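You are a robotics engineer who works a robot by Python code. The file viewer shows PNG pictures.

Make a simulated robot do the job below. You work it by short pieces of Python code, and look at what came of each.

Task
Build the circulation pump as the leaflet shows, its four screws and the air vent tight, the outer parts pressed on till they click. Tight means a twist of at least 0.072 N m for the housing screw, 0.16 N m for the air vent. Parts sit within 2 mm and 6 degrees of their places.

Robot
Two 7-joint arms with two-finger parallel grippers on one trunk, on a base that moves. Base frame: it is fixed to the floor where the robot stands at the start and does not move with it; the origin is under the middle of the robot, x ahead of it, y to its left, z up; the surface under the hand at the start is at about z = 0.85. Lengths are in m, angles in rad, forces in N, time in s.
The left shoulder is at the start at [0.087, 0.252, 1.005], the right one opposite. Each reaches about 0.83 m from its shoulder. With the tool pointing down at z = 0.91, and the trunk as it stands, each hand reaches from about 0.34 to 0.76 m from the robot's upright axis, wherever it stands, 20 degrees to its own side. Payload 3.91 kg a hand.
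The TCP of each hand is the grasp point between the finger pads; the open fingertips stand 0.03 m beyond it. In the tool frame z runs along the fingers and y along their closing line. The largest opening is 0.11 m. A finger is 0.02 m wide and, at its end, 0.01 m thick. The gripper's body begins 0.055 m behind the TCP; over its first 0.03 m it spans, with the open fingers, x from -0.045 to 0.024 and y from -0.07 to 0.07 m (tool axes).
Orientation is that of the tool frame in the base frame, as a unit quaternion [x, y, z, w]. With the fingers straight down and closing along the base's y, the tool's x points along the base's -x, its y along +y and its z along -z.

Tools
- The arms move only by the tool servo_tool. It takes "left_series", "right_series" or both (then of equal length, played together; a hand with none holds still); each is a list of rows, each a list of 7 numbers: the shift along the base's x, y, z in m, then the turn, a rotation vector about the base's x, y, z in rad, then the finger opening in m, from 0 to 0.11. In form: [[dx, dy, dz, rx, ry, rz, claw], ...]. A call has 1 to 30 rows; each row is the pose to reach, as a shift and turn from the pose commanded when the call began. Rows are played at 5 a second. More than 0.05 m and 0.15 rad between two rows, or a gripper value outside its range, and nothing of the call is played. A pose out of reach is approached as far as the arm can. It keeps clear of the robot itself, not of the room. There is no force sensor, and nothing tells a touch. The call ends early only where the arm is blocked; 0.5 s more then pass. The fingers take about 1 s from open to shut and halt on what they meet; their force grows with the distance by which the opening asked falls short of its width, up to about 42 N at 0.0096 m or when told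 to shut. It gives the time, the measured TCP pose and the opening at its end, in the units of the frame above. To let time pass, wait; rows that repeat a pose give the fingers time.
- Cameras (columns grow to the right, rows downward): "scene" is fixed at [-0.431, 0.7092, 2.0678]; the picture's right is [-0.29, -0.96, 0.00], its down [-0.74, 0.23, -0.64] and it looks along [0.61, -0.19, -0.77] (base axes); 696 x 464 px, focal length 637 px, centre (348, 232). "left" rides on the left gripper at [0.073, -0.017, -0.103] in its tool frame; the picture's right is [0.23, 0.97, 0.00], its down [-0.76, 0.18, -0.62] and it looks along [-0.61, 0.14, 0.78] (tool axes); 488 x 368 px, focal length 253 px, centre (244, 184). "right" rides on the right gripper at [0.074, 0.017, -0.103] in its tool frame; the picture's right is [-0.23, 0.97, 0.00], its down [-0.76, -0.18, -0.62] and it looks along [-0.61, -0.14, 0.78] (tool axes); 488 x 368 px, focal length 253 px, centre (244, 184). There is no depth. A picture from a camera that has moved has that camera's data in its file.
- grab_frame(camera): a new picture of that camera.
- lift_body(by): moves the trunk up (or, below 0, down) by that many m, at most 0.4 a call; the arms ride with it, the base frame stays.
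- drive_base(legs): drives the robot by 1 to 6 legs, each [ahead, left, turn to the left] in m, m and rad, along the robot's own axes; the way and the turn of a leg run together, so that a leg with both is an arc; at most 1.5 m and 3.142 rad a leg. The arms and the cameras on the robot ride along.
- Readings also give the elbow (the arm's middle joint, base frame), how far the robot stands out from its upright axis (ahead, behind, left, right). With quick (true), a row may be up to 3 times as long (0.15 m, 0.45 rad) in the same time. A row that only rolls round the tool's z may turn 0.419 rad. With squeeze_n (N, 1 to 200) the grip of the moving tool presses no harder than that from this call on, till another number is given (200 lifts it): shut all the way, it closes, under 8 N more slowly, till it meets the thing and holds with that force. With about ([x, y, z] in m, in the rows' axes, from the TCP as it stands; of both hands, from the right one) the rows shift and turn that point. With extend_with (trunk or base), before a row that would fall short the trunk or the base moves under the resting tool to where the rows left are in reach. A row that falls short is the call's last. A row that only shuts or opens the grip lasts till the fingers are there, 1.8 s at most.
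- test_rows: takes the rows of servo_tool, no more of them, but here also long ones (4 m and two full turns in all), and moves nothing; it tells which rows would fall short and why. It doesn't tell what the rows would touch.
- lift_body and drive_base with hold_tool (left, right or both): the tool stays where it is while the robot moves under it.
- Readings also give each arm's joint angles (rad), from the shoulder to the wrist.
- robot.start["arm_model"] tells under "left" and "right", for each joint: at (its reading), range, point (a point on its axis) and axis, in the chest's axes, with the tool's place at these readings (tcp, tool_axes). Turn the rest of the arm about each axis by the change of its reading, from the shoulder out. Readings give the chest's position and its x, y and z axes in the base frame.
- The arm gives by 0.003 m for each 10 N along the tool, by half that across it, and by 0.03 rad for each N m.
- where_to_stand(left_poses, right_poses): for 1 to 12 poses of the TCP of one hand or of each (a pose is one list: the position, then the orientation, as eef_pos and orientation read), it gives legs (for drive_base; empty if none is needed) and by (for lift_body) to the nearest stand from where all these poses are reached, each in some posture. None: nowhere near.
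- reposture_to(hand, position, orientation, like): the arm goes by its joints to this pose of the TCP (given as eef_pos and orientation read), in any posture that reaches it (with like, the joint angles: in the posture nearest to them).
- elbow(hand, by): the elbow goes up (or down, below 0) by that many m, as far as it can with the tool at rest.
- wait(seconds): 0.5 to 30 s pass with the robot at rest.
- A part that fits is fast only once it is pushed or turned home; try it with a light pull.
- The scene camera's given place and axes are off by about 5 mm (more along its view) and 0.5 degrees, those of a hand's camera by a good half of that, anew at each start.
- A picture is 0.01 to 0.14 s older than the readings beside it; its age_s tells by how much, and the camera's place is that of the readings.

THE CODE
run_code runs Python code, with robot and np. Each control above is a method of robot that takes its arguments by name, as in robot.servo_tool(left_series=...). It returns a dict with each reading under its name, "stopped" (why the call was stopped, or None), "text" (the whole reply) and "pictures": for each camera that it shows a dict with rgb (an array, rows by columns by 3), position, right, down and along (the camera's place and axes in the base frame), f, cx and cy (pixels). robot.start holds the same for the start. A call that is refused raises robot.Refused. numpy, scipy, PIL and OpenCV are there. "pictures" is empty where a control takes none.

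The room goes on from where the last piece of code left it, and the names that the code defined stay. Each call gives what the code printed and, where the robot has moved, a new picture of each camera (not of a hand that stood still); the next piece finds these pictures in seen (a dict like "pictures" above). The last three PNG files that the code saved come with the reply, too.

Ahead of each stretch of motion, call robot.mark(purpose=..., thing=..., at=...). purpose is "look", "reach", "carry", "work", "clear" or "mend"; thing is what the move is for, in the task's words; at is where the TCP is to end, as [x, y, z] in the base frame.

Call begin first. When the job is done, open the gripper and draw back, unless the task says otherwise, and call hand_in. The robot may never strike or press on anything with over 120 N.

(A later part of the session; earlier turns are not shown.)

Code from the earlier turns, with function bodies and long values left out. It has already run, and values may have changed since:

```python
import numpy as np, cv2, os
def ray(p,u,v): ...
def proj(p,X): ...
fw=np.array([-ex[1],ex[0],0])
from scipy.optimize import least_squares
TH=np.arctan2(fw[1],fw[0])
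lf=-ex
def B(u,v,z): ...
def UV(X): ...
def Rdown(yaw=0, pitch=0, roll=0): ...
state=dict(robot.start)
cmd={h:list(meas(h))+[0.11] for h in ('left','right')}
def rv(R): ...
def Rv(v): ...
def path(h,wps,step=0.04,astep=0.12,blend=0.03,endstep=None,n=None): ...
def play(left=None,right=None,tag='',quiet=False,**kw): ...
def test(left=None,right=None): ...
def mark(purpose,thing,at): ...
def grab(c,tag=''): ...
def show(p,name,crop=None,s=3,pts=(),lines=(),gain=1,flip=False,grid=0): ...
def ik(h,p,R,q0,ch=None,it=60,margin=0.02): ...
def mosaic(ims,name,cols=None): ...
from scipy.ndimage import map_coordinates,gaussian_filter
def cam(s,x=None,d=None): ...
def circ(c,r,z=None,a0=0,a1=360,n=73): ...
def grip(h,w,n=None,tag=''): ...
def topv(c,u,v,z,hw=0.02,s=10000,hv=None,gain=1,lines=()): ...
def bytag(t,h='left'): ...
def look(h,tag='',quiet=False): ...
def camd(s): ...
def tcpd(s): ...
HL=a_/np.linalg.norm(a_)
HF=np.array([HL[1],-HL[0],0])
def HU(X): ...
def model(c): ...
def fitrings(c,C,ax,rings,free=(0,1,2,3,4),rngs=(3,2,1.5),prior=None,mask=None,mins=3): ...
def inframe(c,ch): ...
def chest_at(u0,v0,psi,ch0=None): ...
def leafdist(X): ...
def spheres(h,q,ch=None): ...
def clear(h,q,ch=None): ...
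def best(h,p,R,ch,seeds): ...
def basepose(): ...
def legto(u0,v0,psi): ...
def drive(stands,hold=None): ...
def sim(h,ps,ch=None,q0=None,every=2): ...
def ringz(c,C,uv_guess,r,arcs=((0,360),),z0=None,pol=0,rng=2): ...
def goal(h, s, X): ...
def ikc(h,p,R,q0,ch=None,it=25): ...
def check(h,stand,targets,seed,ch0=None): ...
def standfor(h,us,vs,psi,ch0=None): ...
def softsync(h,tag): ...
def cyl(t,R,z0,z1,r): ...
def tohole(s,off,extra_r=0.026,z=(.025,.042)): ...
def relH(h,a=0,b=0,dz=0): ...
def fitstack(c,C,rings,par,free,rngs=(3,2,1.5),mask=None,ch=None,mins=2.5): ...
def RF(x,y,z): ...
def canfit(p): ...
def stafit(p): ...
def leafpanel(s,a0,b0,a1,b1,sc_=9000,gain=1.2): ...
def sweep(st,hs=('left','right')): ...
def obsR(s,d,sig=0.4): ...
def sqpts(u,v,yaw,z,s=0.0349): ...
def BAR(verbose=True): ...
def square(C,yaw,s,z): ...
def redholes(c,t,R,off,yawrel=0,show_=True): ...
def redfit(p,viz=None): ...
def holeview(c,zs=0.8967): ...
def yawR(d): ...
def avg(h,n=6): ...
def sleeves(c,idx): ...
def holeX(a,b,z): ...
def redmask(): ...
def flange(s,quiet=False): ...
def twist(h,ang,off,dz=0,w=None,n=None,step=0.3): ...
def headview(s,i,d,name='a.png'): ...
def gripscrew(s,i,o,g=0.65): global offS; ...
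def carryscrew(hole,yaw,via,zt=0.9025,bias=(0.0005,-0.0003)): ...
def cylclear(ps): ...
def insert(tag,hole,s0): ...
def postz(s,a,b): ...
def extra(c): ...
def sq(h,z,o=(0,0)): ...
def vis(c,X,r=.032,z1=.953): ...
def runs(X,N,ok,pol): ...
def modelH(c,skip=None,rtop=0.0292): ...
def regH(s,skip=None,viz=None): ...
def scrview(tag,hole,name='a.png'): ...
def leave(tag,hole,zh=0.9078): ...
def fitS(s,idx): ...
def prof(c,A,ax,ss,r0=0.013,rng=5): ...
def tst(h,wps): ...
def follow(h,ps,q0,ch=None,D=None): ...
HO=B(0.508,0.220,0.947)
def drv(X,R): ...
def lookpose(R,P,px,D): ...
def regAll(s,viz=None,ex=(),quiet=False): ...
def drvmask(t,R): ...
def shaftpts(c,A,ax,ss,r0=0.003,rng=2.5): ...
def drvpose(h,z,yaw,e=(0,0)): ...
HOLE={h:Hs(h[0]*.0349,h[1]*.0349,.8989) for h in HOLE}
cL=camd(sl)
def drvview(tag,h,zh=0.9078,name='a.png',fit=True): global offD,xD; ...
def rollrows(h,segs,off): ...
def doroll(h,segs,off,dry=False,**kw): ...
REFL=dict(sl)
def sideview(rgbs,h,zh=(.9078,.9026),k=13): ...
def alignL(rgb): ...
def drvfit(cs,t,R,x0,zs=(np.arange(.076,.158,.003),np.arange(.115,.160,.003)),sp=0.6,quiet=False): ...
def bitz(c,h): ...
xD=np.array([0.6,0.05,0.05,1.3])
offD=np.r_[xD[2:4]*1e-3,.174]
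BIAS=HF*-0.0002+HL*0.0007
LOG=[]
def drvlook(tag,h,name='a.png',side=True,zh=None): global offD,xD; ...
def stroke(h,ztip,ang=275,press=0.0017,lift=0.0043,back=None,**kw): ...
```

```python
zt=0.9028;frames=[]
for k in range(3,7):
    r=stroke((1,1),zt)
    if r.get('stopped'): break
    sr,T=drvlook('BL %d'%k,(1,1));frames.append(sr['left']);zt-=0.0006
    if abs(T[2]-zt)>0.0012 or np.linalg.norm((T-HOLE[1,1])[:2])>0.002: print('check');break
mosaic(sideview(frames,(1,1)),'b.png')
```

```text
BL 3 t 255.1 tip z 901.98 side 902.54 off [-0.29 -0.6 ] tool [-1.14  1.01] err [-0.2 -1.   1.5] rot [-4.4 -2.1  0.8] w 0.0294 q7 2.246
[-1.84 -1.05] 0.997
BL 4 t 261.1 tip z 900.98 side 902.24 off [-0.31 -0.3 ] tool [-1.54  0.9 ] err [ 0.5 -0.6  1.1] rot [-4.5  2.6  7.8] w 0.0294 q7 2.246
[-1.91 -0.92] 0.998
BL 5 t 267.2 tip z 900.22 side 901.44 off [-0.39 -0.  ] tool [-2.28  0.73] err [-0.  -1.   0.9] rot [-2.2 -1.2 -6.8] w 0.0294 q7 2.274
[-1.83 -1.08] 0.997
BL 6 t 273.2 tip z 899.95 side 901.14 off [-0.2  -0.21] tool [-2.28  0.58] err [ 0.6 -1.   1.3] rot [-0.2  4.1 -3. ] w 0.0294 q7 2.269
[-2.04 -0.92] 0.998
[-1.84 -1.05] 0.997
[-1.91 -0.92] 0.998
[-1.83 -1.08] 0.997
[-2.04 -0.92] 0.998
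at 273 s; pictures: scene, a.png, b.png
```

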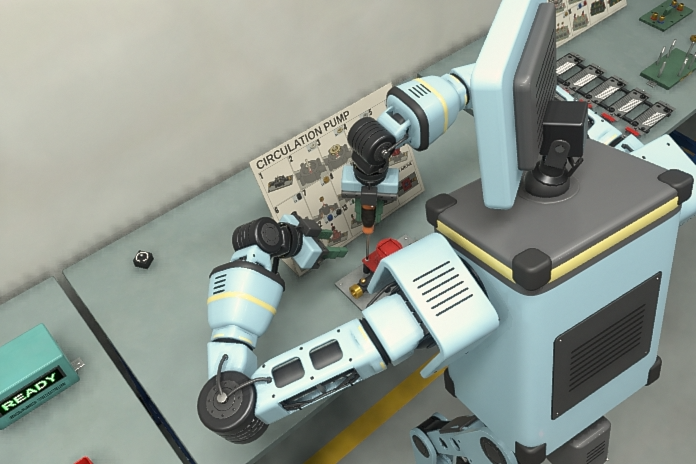

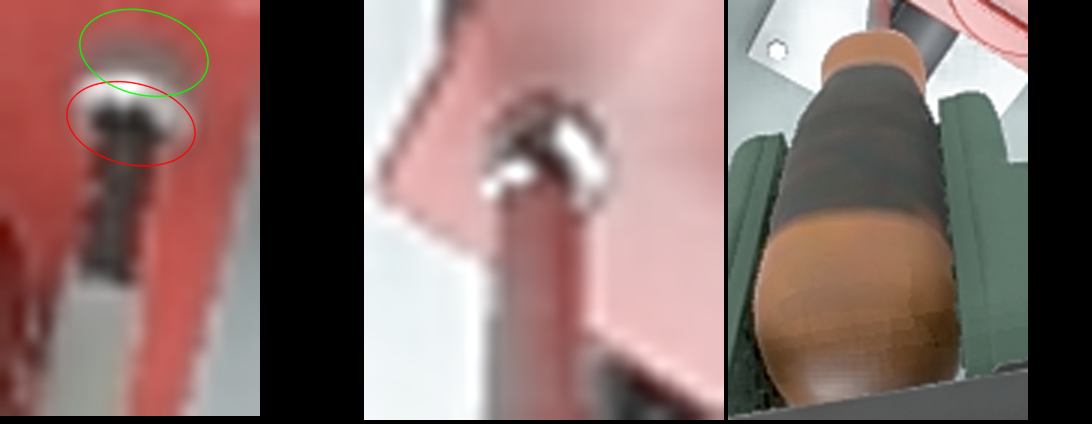

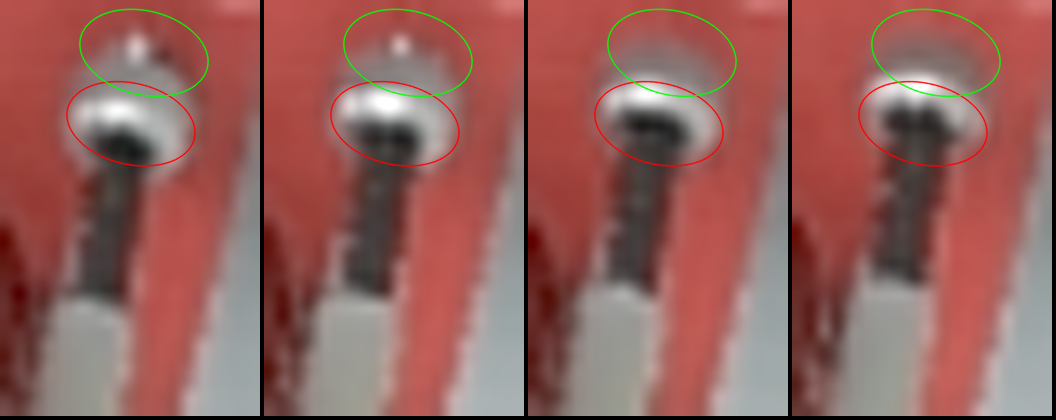

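```python
offD[2]=0.1731
def stroke(h,ztip,ang=275,press=0.0015,lift=0.0043,back=None,k=0.6,**kw):
    off=offD*[k,1,1];p,R,w=cmd['right'];Tc=p+R@off;tgt=np.r_[(HOLE[h]+BIAS)[:2],ztip+lift];A=np.radians(ang);Bk=A if back is None else np.radians(back)
    d=tgt-Tc
    return doroll('right',[(0,[0,0,d[2]],2),(Bk,[d[0],d[1],0],int(np.ceil(Bk/0.41))),(0,-lift-press,2),(-A,-0.0008*ang/360,int(np.ceil(A/0.41)))],off*[1,1,0],**kw)
zt=0.9008;frames=[];hand=[]
for k in range(7,9):
    r=stroke((1,1),zt,squeeze_n=12)
    if r.get('stopped'): break
    sr,T=drvlook('BL %d'%k,(1,1));frames.append(sr['left']);zt-=0.0006
    if abs(T[2]-zt)>0.0015 or np.linalg.norm((T-HOLE[1,1])[:2])>0.002: print('check');break
mosaic(sideview(frames,(1,1))+[show(cam(bytag('BL %d'%k,'right')),None,(190,95,290,235),3,gain=1.6) for k in (6,7,8)],'b.png')
```

```text
BL 7 t 279.1 tip z 899.19 side 900.44 off [-0.43 -0.22] tool [-3.07  0.52] err [ 0.8 -1.3  0.5] rot [-4.7 -1.  19. ] w 0.0293 q7 2.264
[-1.86 -0.95] 0.997
BL 8 t 285.3 tip z 897.61 side 918.54 off [-1.19 -0.35] tool [-3.31  0.76] err [-0.5 -1.8 -0.5] rot [-0.9 -3.7  1.8] w 0.0152 q7 2.288
[-1.39 -0.85] 0.975
check
[-1.86 -0.95] 0.997
[-1.39 -0.85] 0.975
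at 286 s; pictures: scene, right, a.png, b.png
```

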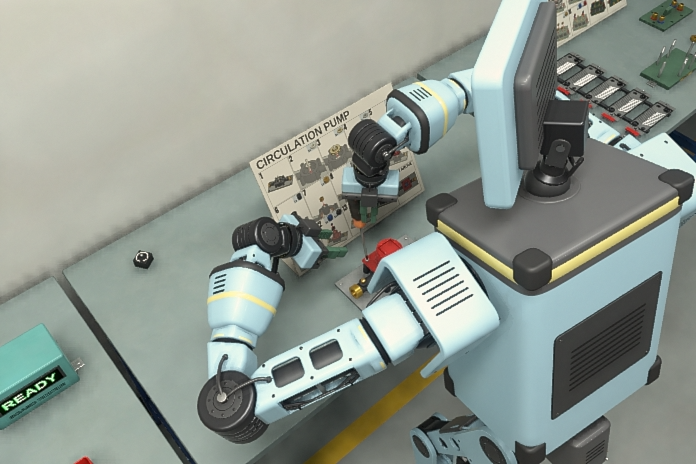

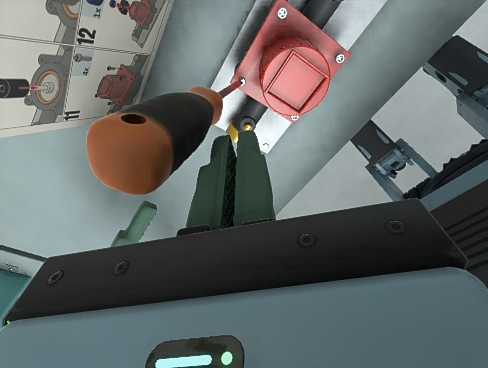

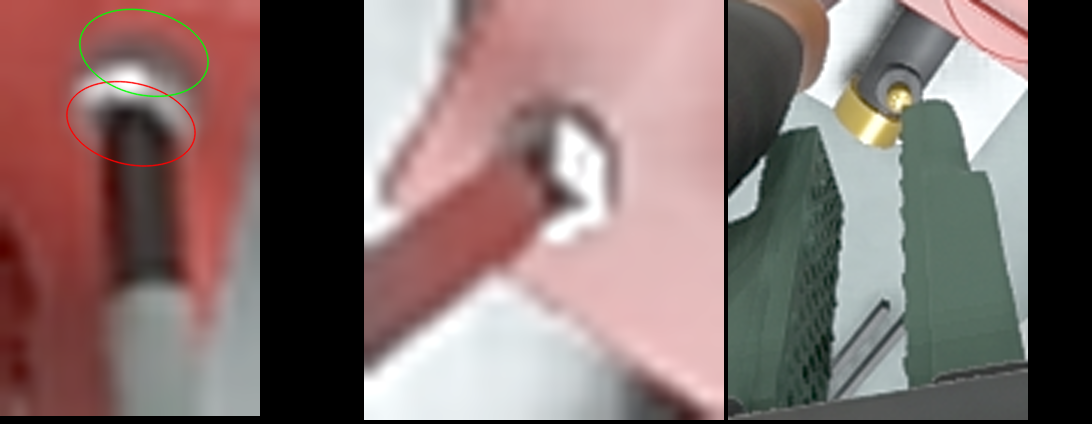

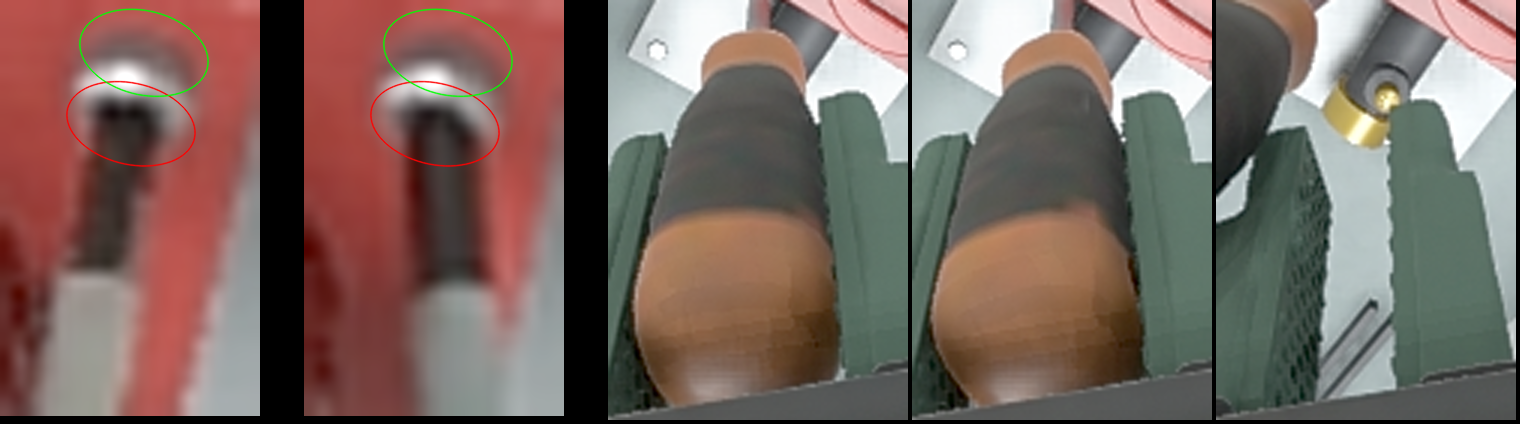

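```python
sr=look('right','ejected');sl2=look('left','ejected');sc=grab('scene','ejected');print(state['t'],state['right_width'])
show(cam(sr),'a.png',None,2.5);show(cam(sl2),'b.png',None,2.5)
uv=proj(cam(sc),B(0.53,0.22,1.0));show(cam(sc),'c.png',(uv[0]-80,uv[1]-80,uv[0]+80,uv[1]+70),7)
```

```text
right ejected TCP [0.5257 0.21   1.072 ] err mm [-0.8  -0.39  0.77] rot mrad [-0.4 -2.6 -1.1] w 0.0152
left ejected TCP [0.5304 0.3205 1.05  ] err mm [0.43 0.81 0.85] rot mrad [-1.8  3.4 -2.5] w 0.0465
285.3 0.0152
at 286 s; pictures: a.png, b.png, c.png
```

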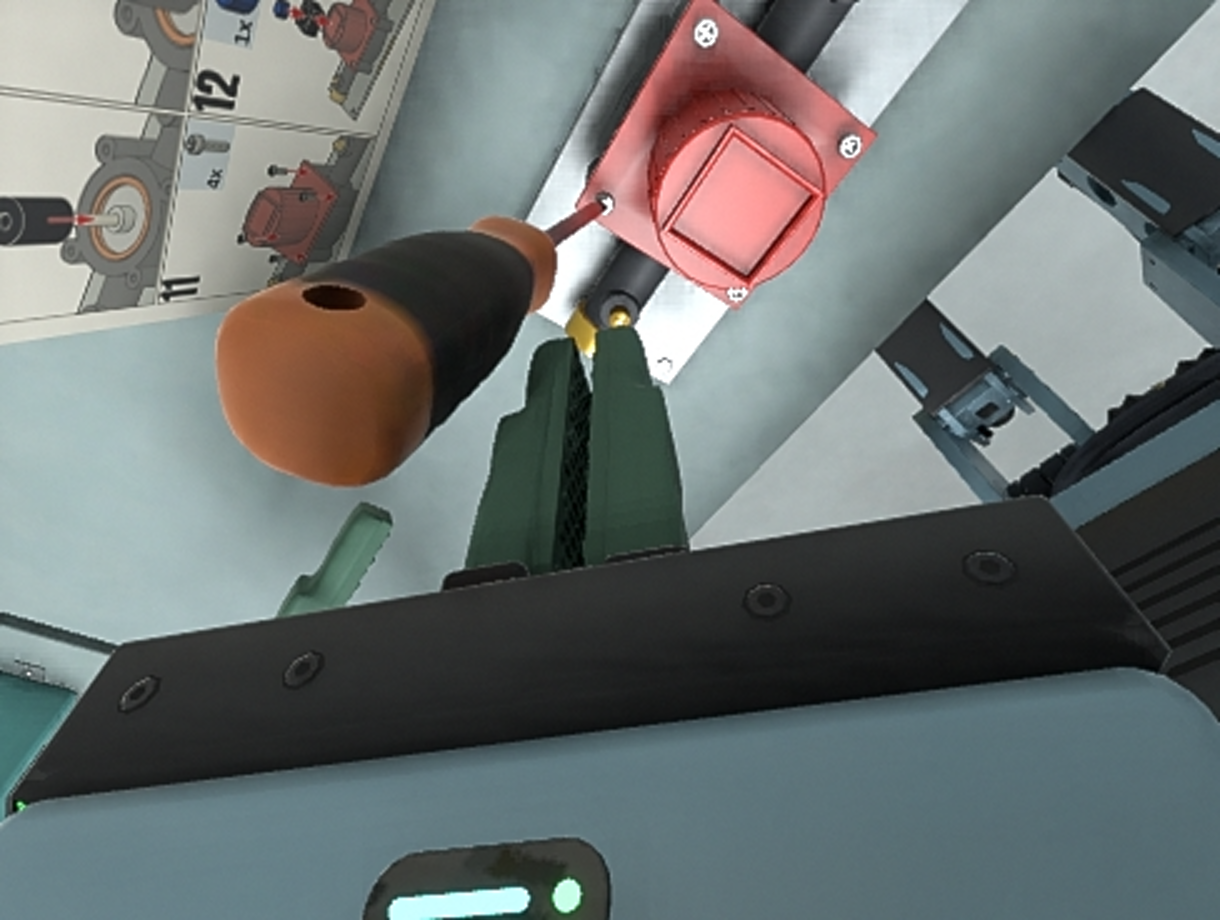

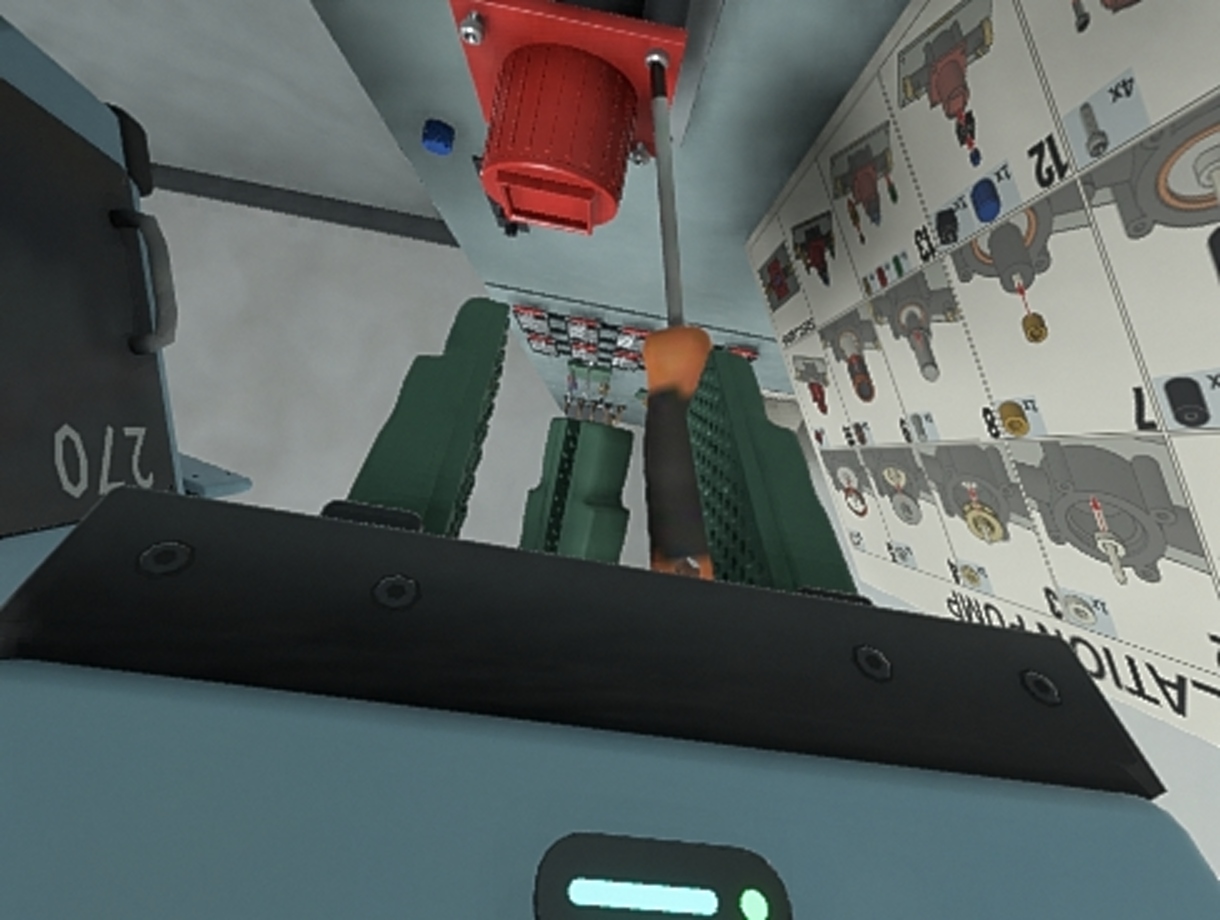

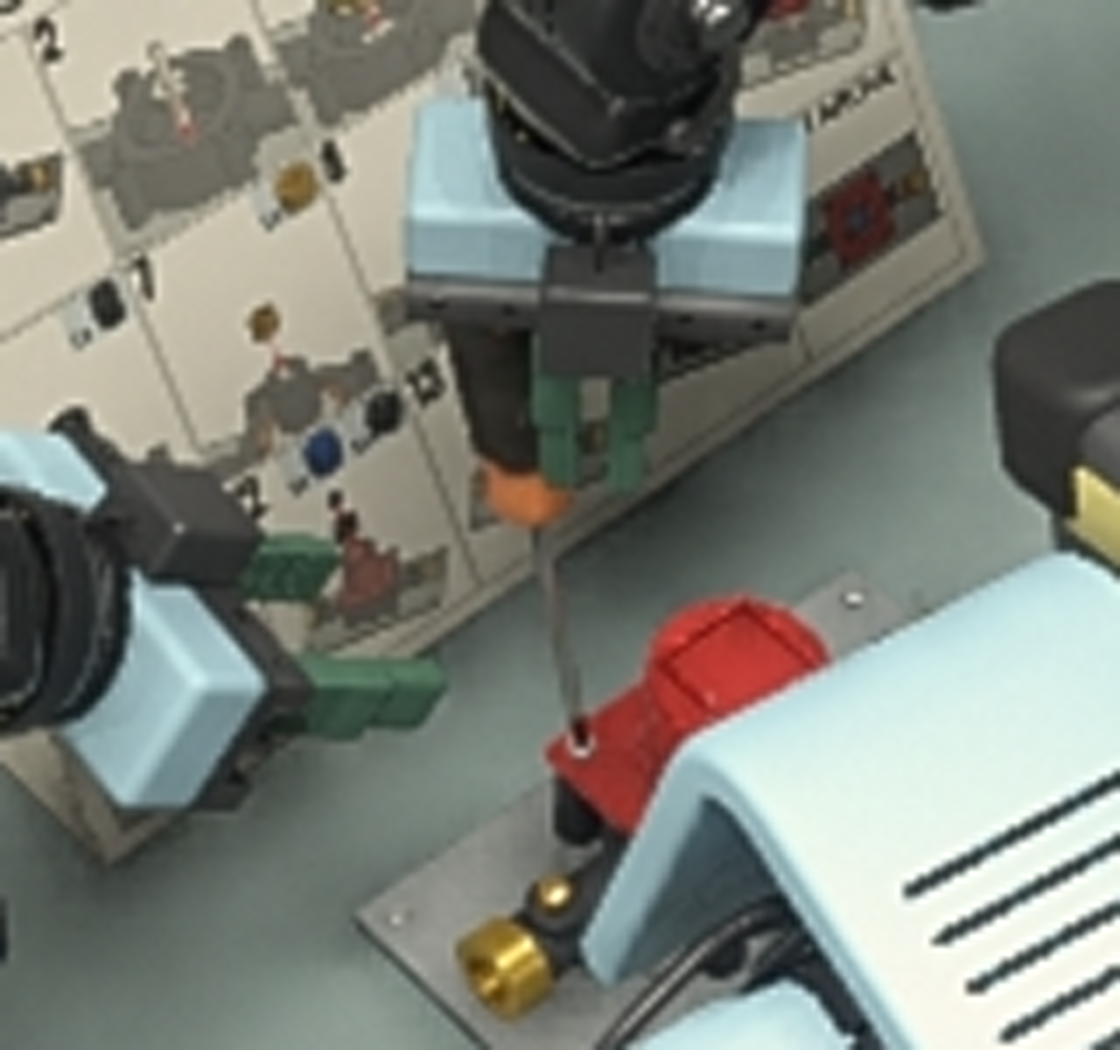

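```python
sr['rgb']=avg('right',3);sl2['rgb']=avg('left',3)
t,R=regAll(sr,ex=[cyl(sr['_t'],sr['_R'],-.04,.03,.02)]);regAll(sl2);cr=camd(sr);cl=camd(sl2)
Tp=np.r_[HOLE[1,1][:2],0.9003]
o,d=ray(cl,270,131);n1=np.cross(Tp-o,d);o,d=ray(cr,130,150);n2=np.cross(Tp-o,d);ax=np.cross(n1,n2);ax/=np.linalg.norm(ax)*np.sign(ax[2]);print(UV(ax))
def axfit(cs,Tp,ax,sets):
    x=np.r_[0,0,ax[:2]/ax[2]]
    for it in range(3):
        A=Tp+np.r_[x[:2]*1e-3,0];a_=np.r_[x[2:],1];a_/=np.linalg.norm(a_);O=[]
        for c,st in zip(cs,sets):
            for ss,r0 in st: O+=[(*o_,r0) for o_ in shaftpts(c,A,a_,ss,r0,(4 if r0<.005 else 8) if it==0 else (2 if r0<.005 else 4))]
        def f(x):
            A=Tp+np.r_[x[:2]*1e-3,0];a_=np.r_[x[2:],1];r=[]
            for o,d,sg,n,r0 in O:
                m=np.cross(a_,d);m/=np.linalg.norm(m);r.append((((o-A)@m)*sg-r0)*1e3/(0.25 if r0<.005 else .8))
            return np.r_[r,x[:2]/.4]
        g=least_squares(f,x,loss='cauchy');x=g.x
    a_=np.r_[x[2:],1];return Tp+np.r_[x[:2]*1e-3,0],a_/np.linalg.norm(a_),np.median(np.abs(g.fun))
Tp2,ax,e=axfit([cl,cr],Tp,ax,[[(np.arange(.02,.095,.003),.003)],[(np.arange(.012,.05,.003),.003),(np.arange(.15,.19,.004),.0157)]])
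print(HU(Tp2)*1e3,UV(ax),np.degrees(np.arccos(ax[2])),e)
for s_ in (.14,.173,.209): print(s_,'in tool',np.round(R.T@(Tp2+ax*s_-t)*1e3,1),UV(Tp2+ax*s_))
L=[np.array([Tp2,Tp2+ax*.102,Tp2+ax*.209])]
show(cr,'a.png',(60,30,300,230),5,lines=L,pts=[Tp2+ax*.102,Tp2+ax*.209]);show(cl,'b.png',(200,0,320,240),4.5,lines=L,pts=[Tp2+ax*.102])
```

```text
reg ejected d [ 1.04 -0.99 -0.84] [-0.35 -1.17  1.43] sd [0.29 0.26 0.35] inl 108 / 179 med 0.3 TCP H [  36.63   33.29 1071.12] tilt [  -4.8   -0.9 2345.4]
reg ejected d [ 0.25 -0.22 -1.49] [ 1.11 -0.54  0.32] sd [0.31 0.39 0.31] inl 94 / 139 med 0.24 TCP H [  39.3   144.64 1048.49] tilt [ -766.1  -672.5 -1563.8]
[ 0.249  -0.0305  0.968 ]
[ 34.5049  35.1333 900.3   ] [ 0.2519 -0.0087  0.9677] 14.597303411605175 0.535695617811921
0.14 in tool [ 22.6 -24.1  35.5] [0.5599 0.2096 1.0358]
0.173 in tool [ 28.7 -29.9   3.6] [0.5682 0.2093 1.0677]
0.209 in tool [ 35.4 -36.2 -31.2] [0.5773 0.209  1.1026]
at 286 s; pictures: a.png, b.png
```

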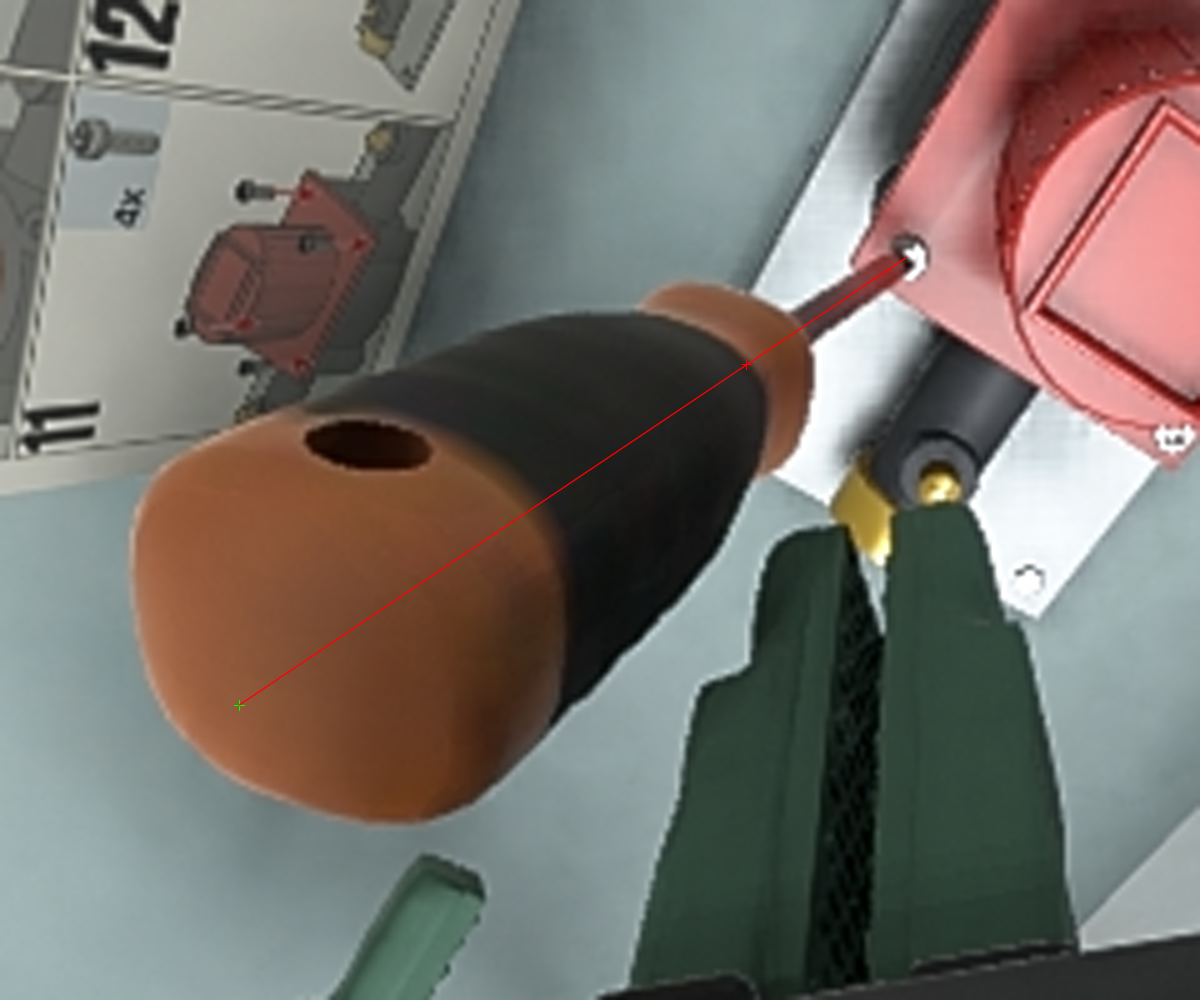

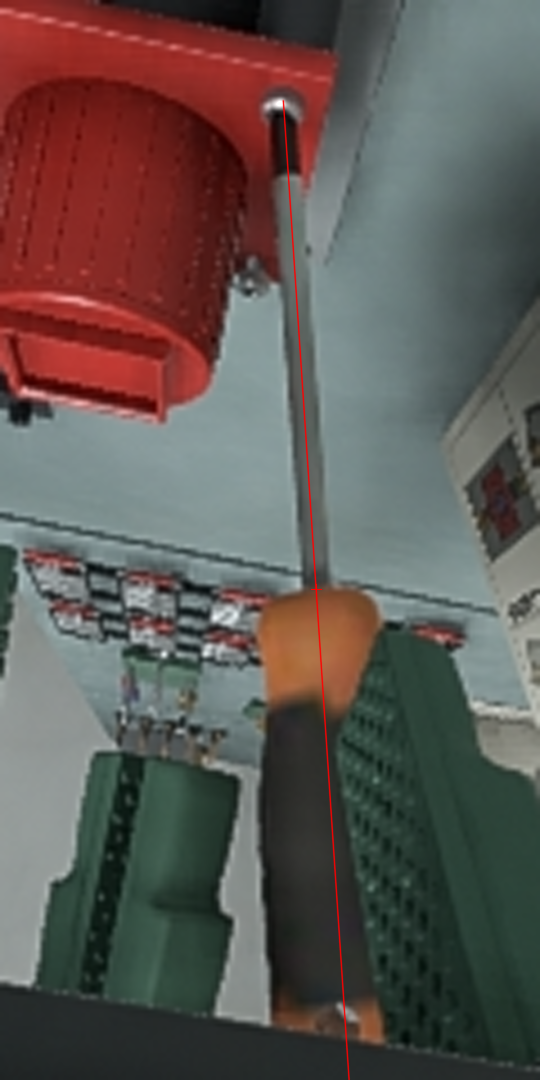

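```python
Tp=np.r_[(Tp2[:2]+HOLE[1,1][:2])/2,0.9003]
z_=-ax;x_=fw-(fw@z_)*z_;x_/=np.linalg.norm(x_);Rt=np.c_[x_,np.cross(z_,x_),z_];Xt=Tp+ax*0.1735
p,R_,_=cmd['right'];Rm=Rv(rv(Rt@Rdown(TH+np.pi).T)*0.45)@Rdown(TH+np.pi)
cmd['right'][2]=0.0
ps=path('right',[(p+B(-0.012,0,0),None,0.0),(p+B(-0.016,0,0.002),Rv([0,0,np.radians(30)])@R_,0.012),(p+B(-0.008,0,0.002),Rm,0.066),(Xt-Rt[:,0]*0.008,Rt,0.060)],step=0.02,astep=0.13,blend=0.006,endstep=0.006)
def hclear(X,R,w):
    P_=np.array([X+R@[x,sg*(w/2+y),z] for sg in (1,-1) for x in (-.0095,0,.0095) for z,th in ((.03,.01),(.015,.01),(.002,.0145),(-.02,.0145),(-.04,.0145)) for y in (0,th/2,th)]+[X+R@[x,y,-.055] for x in np.linspace(-.045,.024,8) for y in np.linspace(-.07,.07,15)])
    s_=np.clip((P_-Tp)@ax,0.102,0.195);return (np.linalg.norm(P_-Tp-np.outer(s_,ax),axis=1)-0.0165).min()
q=np.array(state['right_joint angles'])
for X,R,w in ps:
    q,e=ik('right',X,R,q);print(np.round(UV(X),3),round(w,3),'gap',round(hclear(X,R,max(w,0.003))*1e3,1),np.round(q,2),round(clear('right',q)[0],3))
r=test(right=ps+[(Xt,Rt,0.05)])
```

```text
[0.519 0.21  1.071] 0.0 gap 10.7 [ 2.09 -0.15 -1.63  1.54 -1.36  1.49  2.31] 0.172
[0.514 0.21  1.071] 0.002 gap 15.6 [ 2.08 -0.15 -1.62  1.55 -1.36  1.5   2.25] 0.177
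[0.513 0.21  1.072] 0.005 gap 16.8 [ 2.08 -0.15 -1.61  1.56 -1.37  1.5   2.13] 0.178
[0.512 0.21  1.072] 0.007 gap 18.4 [ 2.07 -0.15 -1.61  1.56 -1.38  1.51  2.02] 0.179
[0.511 0.21  1.073] 0.01 gap 20.6 [ 2.07 -0.14 -1.6   1.56 -1.38  1.52  1.91] 0.179
[0.511 0.21  1.073] 0.016 gap 22.5 [ 2.06 -0.14 -1.59  1.56 -1.38  1.52  1.79] 0.175
[0.514 0.21  1.073] 0.038 gap 23.9 [ 2.04 -0.15 -1.58  1.52 -1.35  1.55  1.65] 0.163
[0.517 0.21  1.073] 0.059 gap 29.0 [ 2.02 -0.15 -1.57  1.47 -1.33  1.57  1.5 ] 0.153
[0.531 0.21  1.072] 0.064 gap 19.2 [ 2.   -0.17 -1.56  1.37 -1.3   1.61  1.39] 0.134
[0.546 0.21  1.071] 0.062 gap 15.4 [ 1.98 -0.19 -1.56  1.26 -1.27  1.64  1.31] 0.113
[0.555 0.209 1.071] 0.061 gap 13.9 [ 1.97 -0.21 -1.56  1.19 -1.25  1.67  1.26] 0.101
[0.561 0.209 1.07 ] 0.06 gap 13.5 [ 1.97 -0.22 -1.56  1.15 -1.25  1.68  1.23] 0.094
every row is in reach
at 286 s; pictures: scene
```

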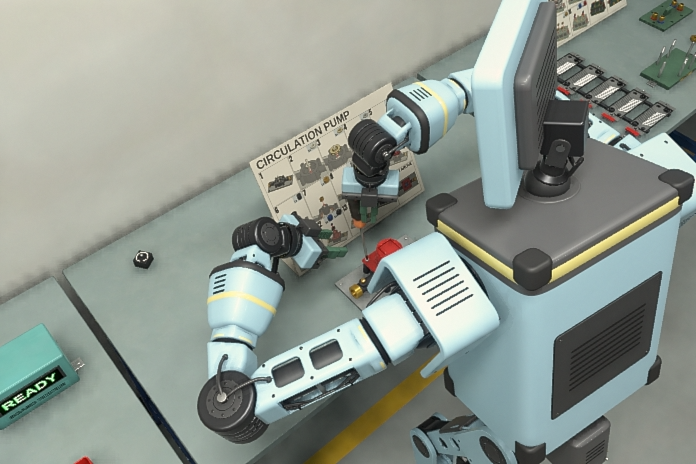

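```python
mark('mend','screwdriver',Xt)
ps[7]=(ps[7][0],ps[7][1],0.064)
play(right=ps[:8]+[ps[7]])
if state['right_width']>0.058:
    s_=look('right','mend1');c_=cam(s_);w=prof(c_,Tp,ax,np.arange(.145,.19,.008),.0157,8);print(np.round(w.T*1e3,1))
    if np.nanmedian(np.abs(w-0.0157))<0.003:
        play(right=ps[8:])
        sr=look('right','mend2');sl2=look('left','mend2');sr['rgb']=avg('right',3);sl2['rgb']=avg('left',3)
        t,R=regAll(sr,ex=drvmask(sr['_t']+sr['_R'][:,0]*.008,sr['_R']));regAll(sl2);cr=camd(sr);cl=camd(sl2)
        Tp2,ax,e=axfit([cl,cr],Tp,ax,[[(np.arange(.02,.095,.003),.003)],[(np.arange(.012,.05,.003),.003),(np.arange(.15,.19,.004),.0157)]]);print(HU(Tp2)*1e3,UV(ax),e)
        for s_ in (0,.173): print(s_,'in tool',np.round(R.T@(Tp2+ax*s_-t)*1e3,1))
        L=[np.array([Tp2,Tp2+ax*.102,Tp2+ax*.209])];show(cr,'a.png',(140,20,340,230),4.5,lines=L,pts=[Tp2+ax*.102,Tp2+ax*.209])
```

```text
right t 287.9 uvz [0.517  0.2104 1.072 ] err mm [-0.52  0.04 -1.19] rot err [-0.0032  0.0029  0.0007] w 0.0642 q [2.016, -0.154, -1.566, 1.466, -1.328, 1.576, 1.497]
right mend1 TCP [0.5173 0.2106 1.0714] err mm [-0.19  0.19 -1.84] rot mrad [-1.5  3.3  2.2] w 0.0642
[[14.5 14.4 14.2 14.  13.7 13.1]
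 [14.7  nan 13.  13.2 13.2  nan]]
right t 288.9 uvz [0.5611 0.2078 1.0712] err mm [ 0.34 -1.37  0.99] rot err [0.0036 0.0026 0.0002] w 0.0611 q [1.965, -0.216, -1.548, 1.155, -1.248, 1.681, 1.237]
right mend2 TCP [0.5601 0.2076 1.0714] err mm [-0.73 -1.65  1.17] rot mrad [4.1 0.5 0.1] w 0.0611
left mend2 TCP [0.5307 0.3206 1.0499] err mm [0.72 0.84 0.79] rot mrad [-1.7  3.4 -2.5] w 0.0465
reg mend2 d [ 1.36  0.31 -0.27] [ 0.44 -1.62  0.45] sd [0.29 0.29 0.24] inl 176 / 225 med 0.18 TCP H [  71.32   32.55 1071.12] tilt [ -396.8    21.1 -3114. ]
reg mend2 d [ 0.15 -0.04 -1.44] [ 1.15 -0.45  0.29] sd [0.31 0.39 0.32] inl 91 / 136 med 0.3 TCP H [  39.49  144.86 1048.48] tilt [ -766.1  -672.3 -1563.8]
[ 34.2384  35.2286 900.3   ] [0.2603 0.0038 0.9655] 0.6078877967946767
0 in tool [  7.   -0.8 174.7]
0.173 in tool [ 8.7 -3.7  1.7]
at 289 s; pictures: scene, right, a.png
```

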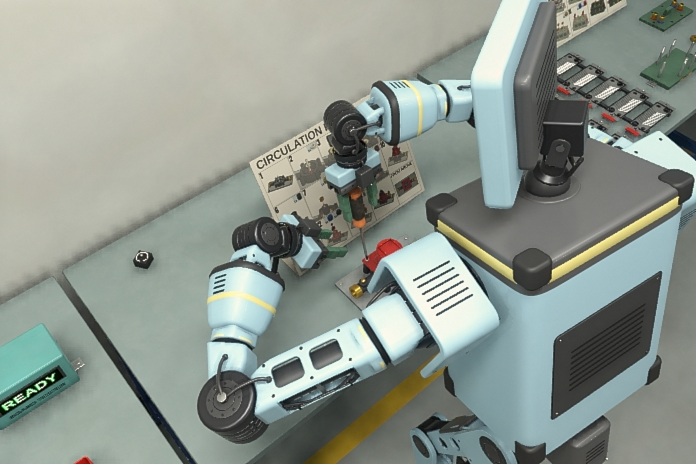

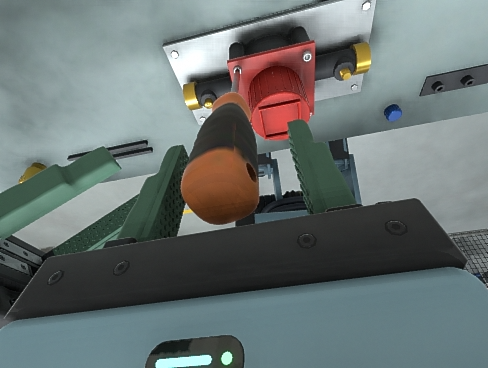

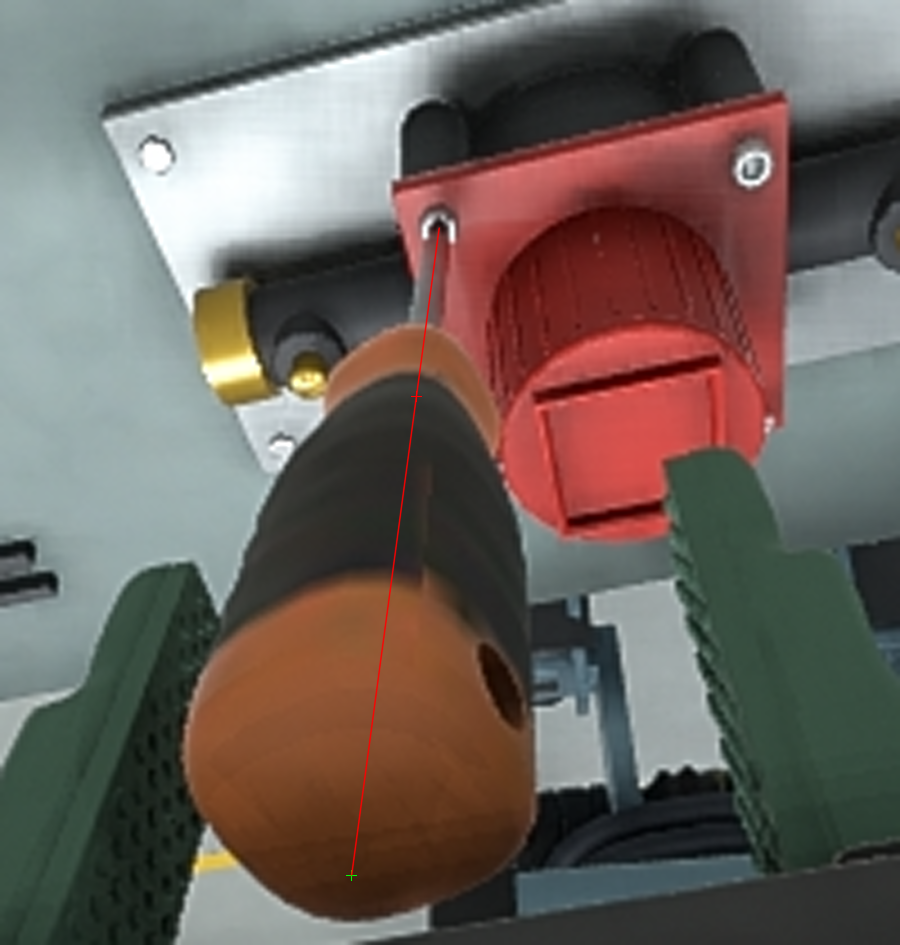

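```python
z_=-ax;x_=fw-(fw@z_)*z_;x_/=np.linalg.norm(x_);Rt=np.c_[x_,np.cross(z_,x_),z_];Xt=Tp2+ax*0.1735
X=goal('right',sr,Xt)-0.0003*lf
play(right=path('right',[(X,Rt,0.044)],step=0.008,endstep=0.003),quiet=True)
sr=look('right','mend3');sr['rgb']=avg('right',2);t,R=regAll(sr,ex=drvmask(sr['_t'],sr['_R']));cr=camd(sr)
print('handle in tool',np.round(R.T@(Xt-t)*1e3,1),'tip',np.round(R.T@(Tp2-t)*1e3,1));w=prof(cr,Tp2,ax,np.arange(.145,.19,.008),.0157,8);print(np.round(w.T*1e3,1))
o=R.T@(Xt-t)
if np.linalg.norm(o[:2])<0.0025:
    grip('right',0.0,25)
    sr=look('right','mend4');show(cam(sr),'a.png',(140,20,340,230),4.5)
```

```text
right mend3 TCP [0.5687 0.2125 1.0662] err mm [-0.19 -0.13 -0.75] rot mrad [-2.6  3.5  1.6] w 0.0461
reg mend3 d [ 1.75 -0.37  0.59] [ 0.06 -1.81  0.78] sd [0.28 0.27 0.26] inl 192 / 238 med 0.18 TCP H [  80.32   36.94 1066.75] tilt [ -414.9   -10.6 -3112.5]
handle in tool [-1.2  0.5 -0.8] tip [ -0.9   0.  172.7]
[[15.3 17.4 15.7 15.7 15.9 16.1]
 [16.7 16.6 16.8 17.9 16.6 17.5]]
right t 290.9 uvz [0.5692 0.2119 1.0679] err mm [ 0.28 -0.75  0.99] rot err [-0.0006  0.0038 -0.0017] w 0.0304 q [1.96, -0.258, -1.56, 1.066, -1.248, 1.705, 1.192]
right mend4 TCP [0.5691 0.212  1.0679] err mm [ 0.21 -0.64  0.96] rot mrad [ 1.3  2.8 -0.8] w 0.0304
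at 291 s; pictures: scene, right, a.png
```

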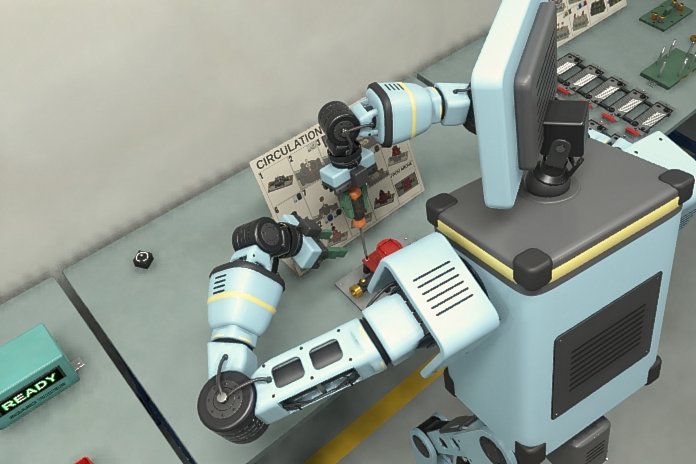

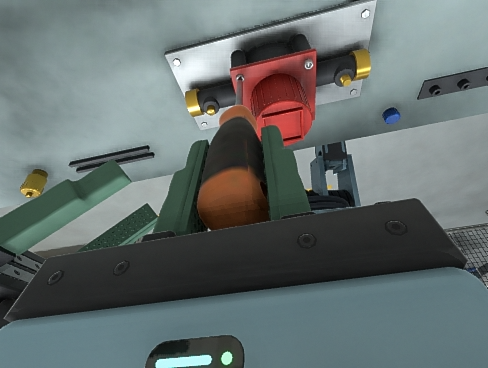

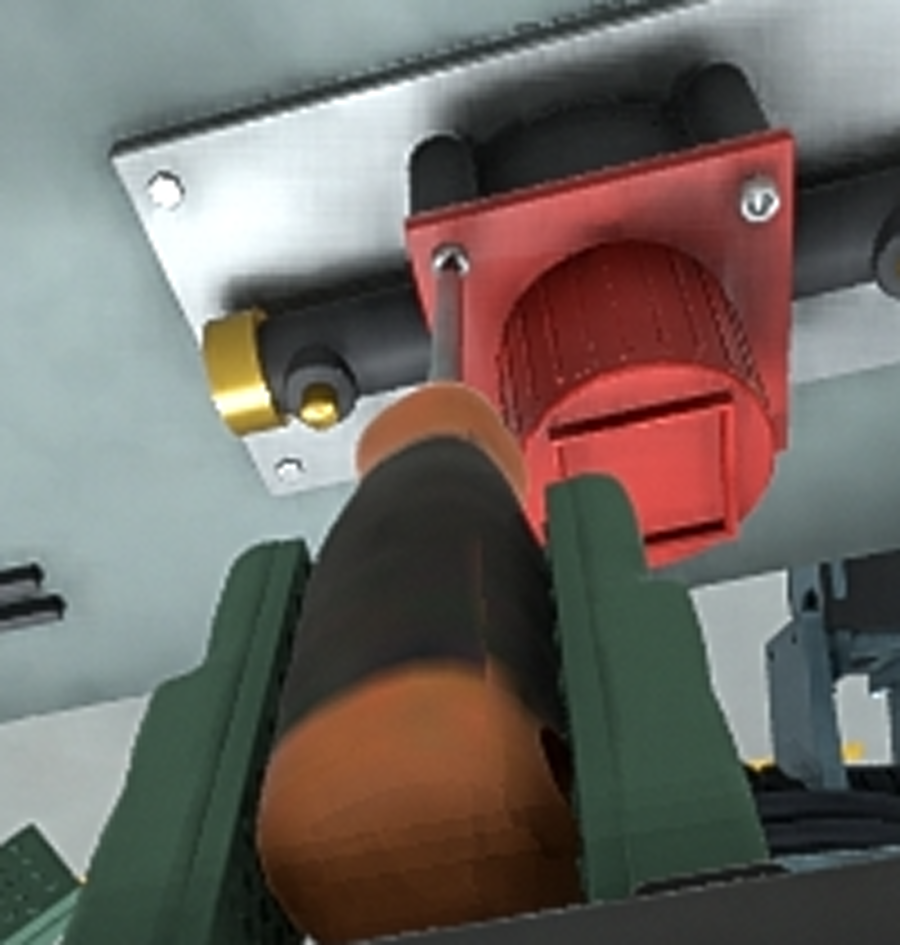

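```python
p,R_,_=cmd['right'];offD=np.array([-0.0009,0.0,0.1737]);Tc=p+R_@offD;Rv0=yawR(-180);dR=rv(Rv0@R_.T)
Te=np.r_[(HOLE[1,1]+BIAS)[:2],Tc[2]+0.0005];print(HU(Tc)*1e3,HU(Te)*1e3)
ps=[]
for f in (.12,.32,.55,.78,.93,1):
    Rn=Rv(dR*f)@R_;ps.append((Tc+(Te-Tc)*f-Rn@offD,Rn,0.0))
ps+=[(ps[-1][0]+[0,0,dz],Rv0,0.0) for dz in (.003,.008,.013)]
mark('mend','screwdriver',ps[-1][0]);play(right=ps)
xD=np.array([-1.0,0,-0.9,0]);
def drvfit(cs,t,R,x0,zs=(np.arange(.076,.158,.003),np.arange(.115,.160,.003)),sp=1.0,quiet=False):
    x=np.array(x0,float);xp=x.copy()
    for it in range(3):
        A=t+R@[x[0]*1e-3,x[1]*1e-3,0];ax=R@[(x[2]-x[0])/173,(x[3]-x[1])/173,1];O=[]
        for c,z in zip(cs,zs): O+=shaftpts(c,A,ax,z,rng=3 if it==0 else 1.5)
        def f(x):
            A=t+R@[x[0]*1e-3,x[1]*1e-3,0];ax=R@[(x[2]-x[0])/173,(x[3]-x[1])/173,1];r=[]
            for o,d,sg,n in O:
                m=np.cross(ax,d);m/=np.linalg.norm(m);r.append((((o-A)@m)*sg*1e3-3.0)/0.25)
            return np.r_[np.sign(r)*np.sqrt(np.log1p(np.square(r)))*0.4,x[1]/0.3,(x[0]-xp[0])/1.0,(x[2:4]-xp[2:4])/sp]
        g=least_squares(f,x);x=g.x
    if not quiet: print('axis at TCP',np.round(x[:2],2),'at tip',np.round(x[2:4],2),len(O))
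    return x
sr,T=drvlook('BL lifted',(1,1));print(xD)
show(camd(sr),'b.png',(215,30,335,110),10,gain=1.2)
```

```text
[ 32.6749  36.2525 899.4372] [ 34.7     35.6    899.9372]
right t 293.1 uvz [0.5263 0.2123 1.0883] err mm [0.59 0.96 1.66] rot err [-0.0043  0.0011  0.0014] w 0.0303 q [2.068, -0.159, -1.566, 1.489, -1.379, 1.564, 1.501]
BL lifted t 293.1 tip z 913.2 side 913.94 off [-0.46  1.39] tool [-2.27 -0.57] err [1.3 0.8 0.3] rot [-3.9  1.3  3.6] w 0.0303 q7 1.501
[-1.61 -1.03] 0.997
[-2.2127 -0.0473 -2.2749 -0.5686]
at 293 s; pictures: scene, right, a.png, b.png
```

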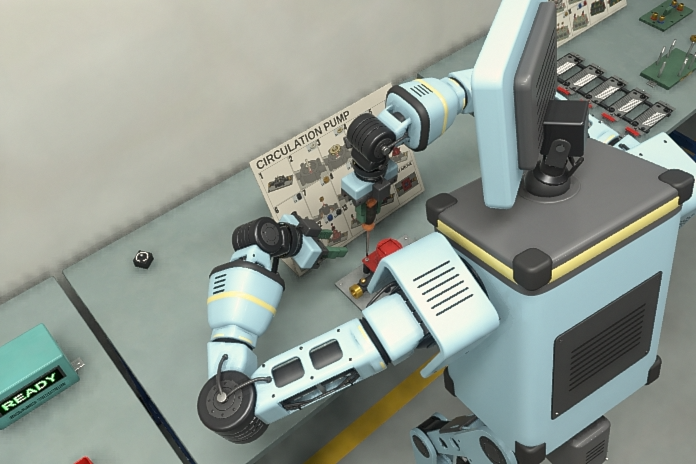

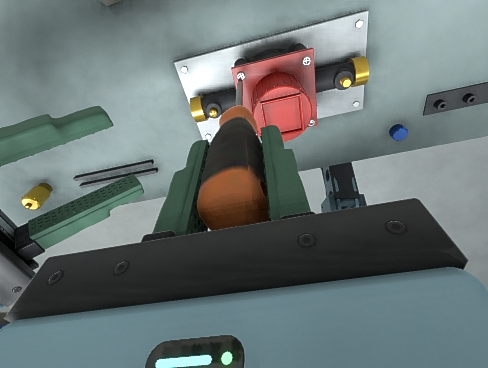

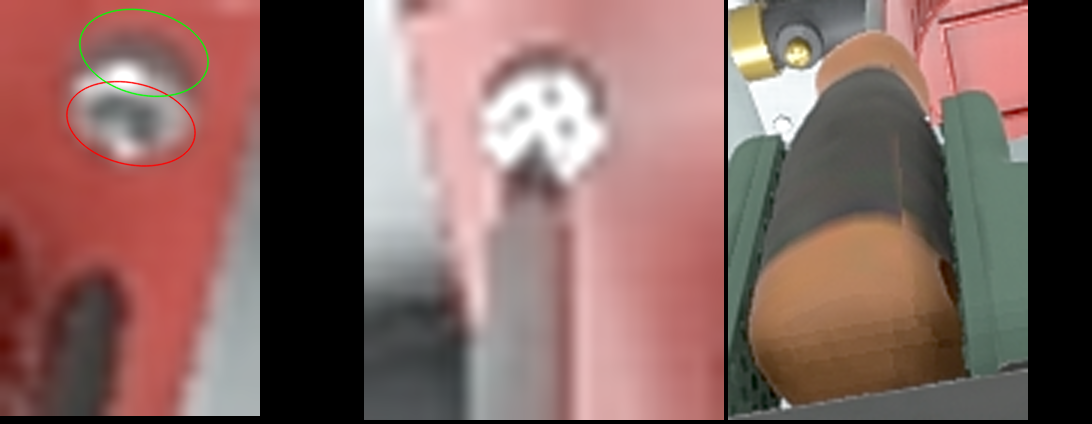

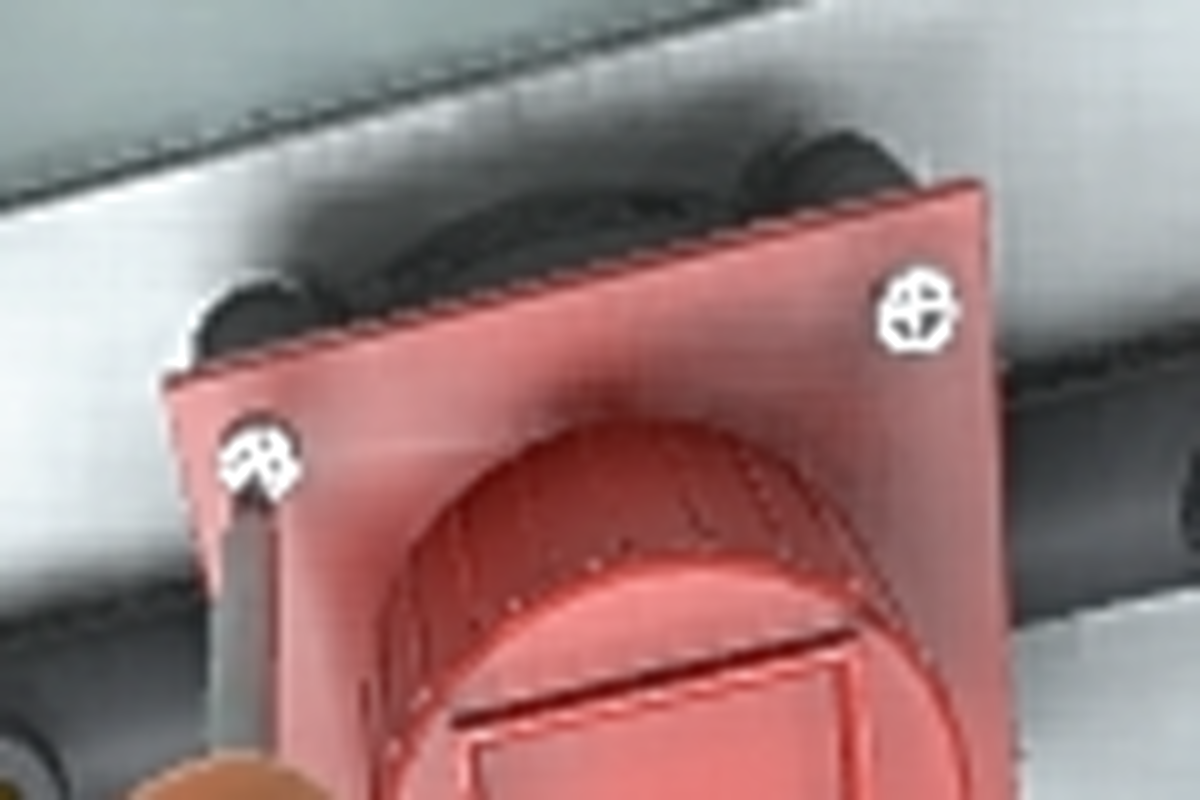

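```python
def rec(s,h,z):
    if '_d' not in s: regAll(s,quiet=True)
    u,v,_=UV(HOLE[h]);a=topv(camd(s),u,v,z,0.006,22000,gain=1.0).copy()
    g=a.astype(float);g=(g-np.percentile(g,3))/(np.percentile(g,99.5)-np.percentile(g,3));a=(g.clip(0,1)*255).astype(np.uint8)
    cv2.putText(a,s['tag']+str(h),(2,258),0,0.45,(0,255,0),1);return a
B_=lambda t:bytag(t,'right')
ims=[rec(B_(t),(1,1),.9062) for t in ('standD','driver held','ho2','s4 done')]+[rec(B_('BL lifted'),(1,1),.9022)]
ims+=[rec(B_(t),(-1,1),.9062) for t in ('s4 mouth','s4 done','standD','driver held','BL hover')]
ims+=[rec(B_(t),(-1,-1),.9062) for t in ('s1 done','driver held','s2 near','BL 5','ejected')]
ims+=[rec(B_(t),(1,-1),.9062) for t in ('s3 done','BL lifted','BL 5','ejected','mend2')]
mosaic(ims,'a.png',5)
```

```text
at 293 s; pictures: a.png
```

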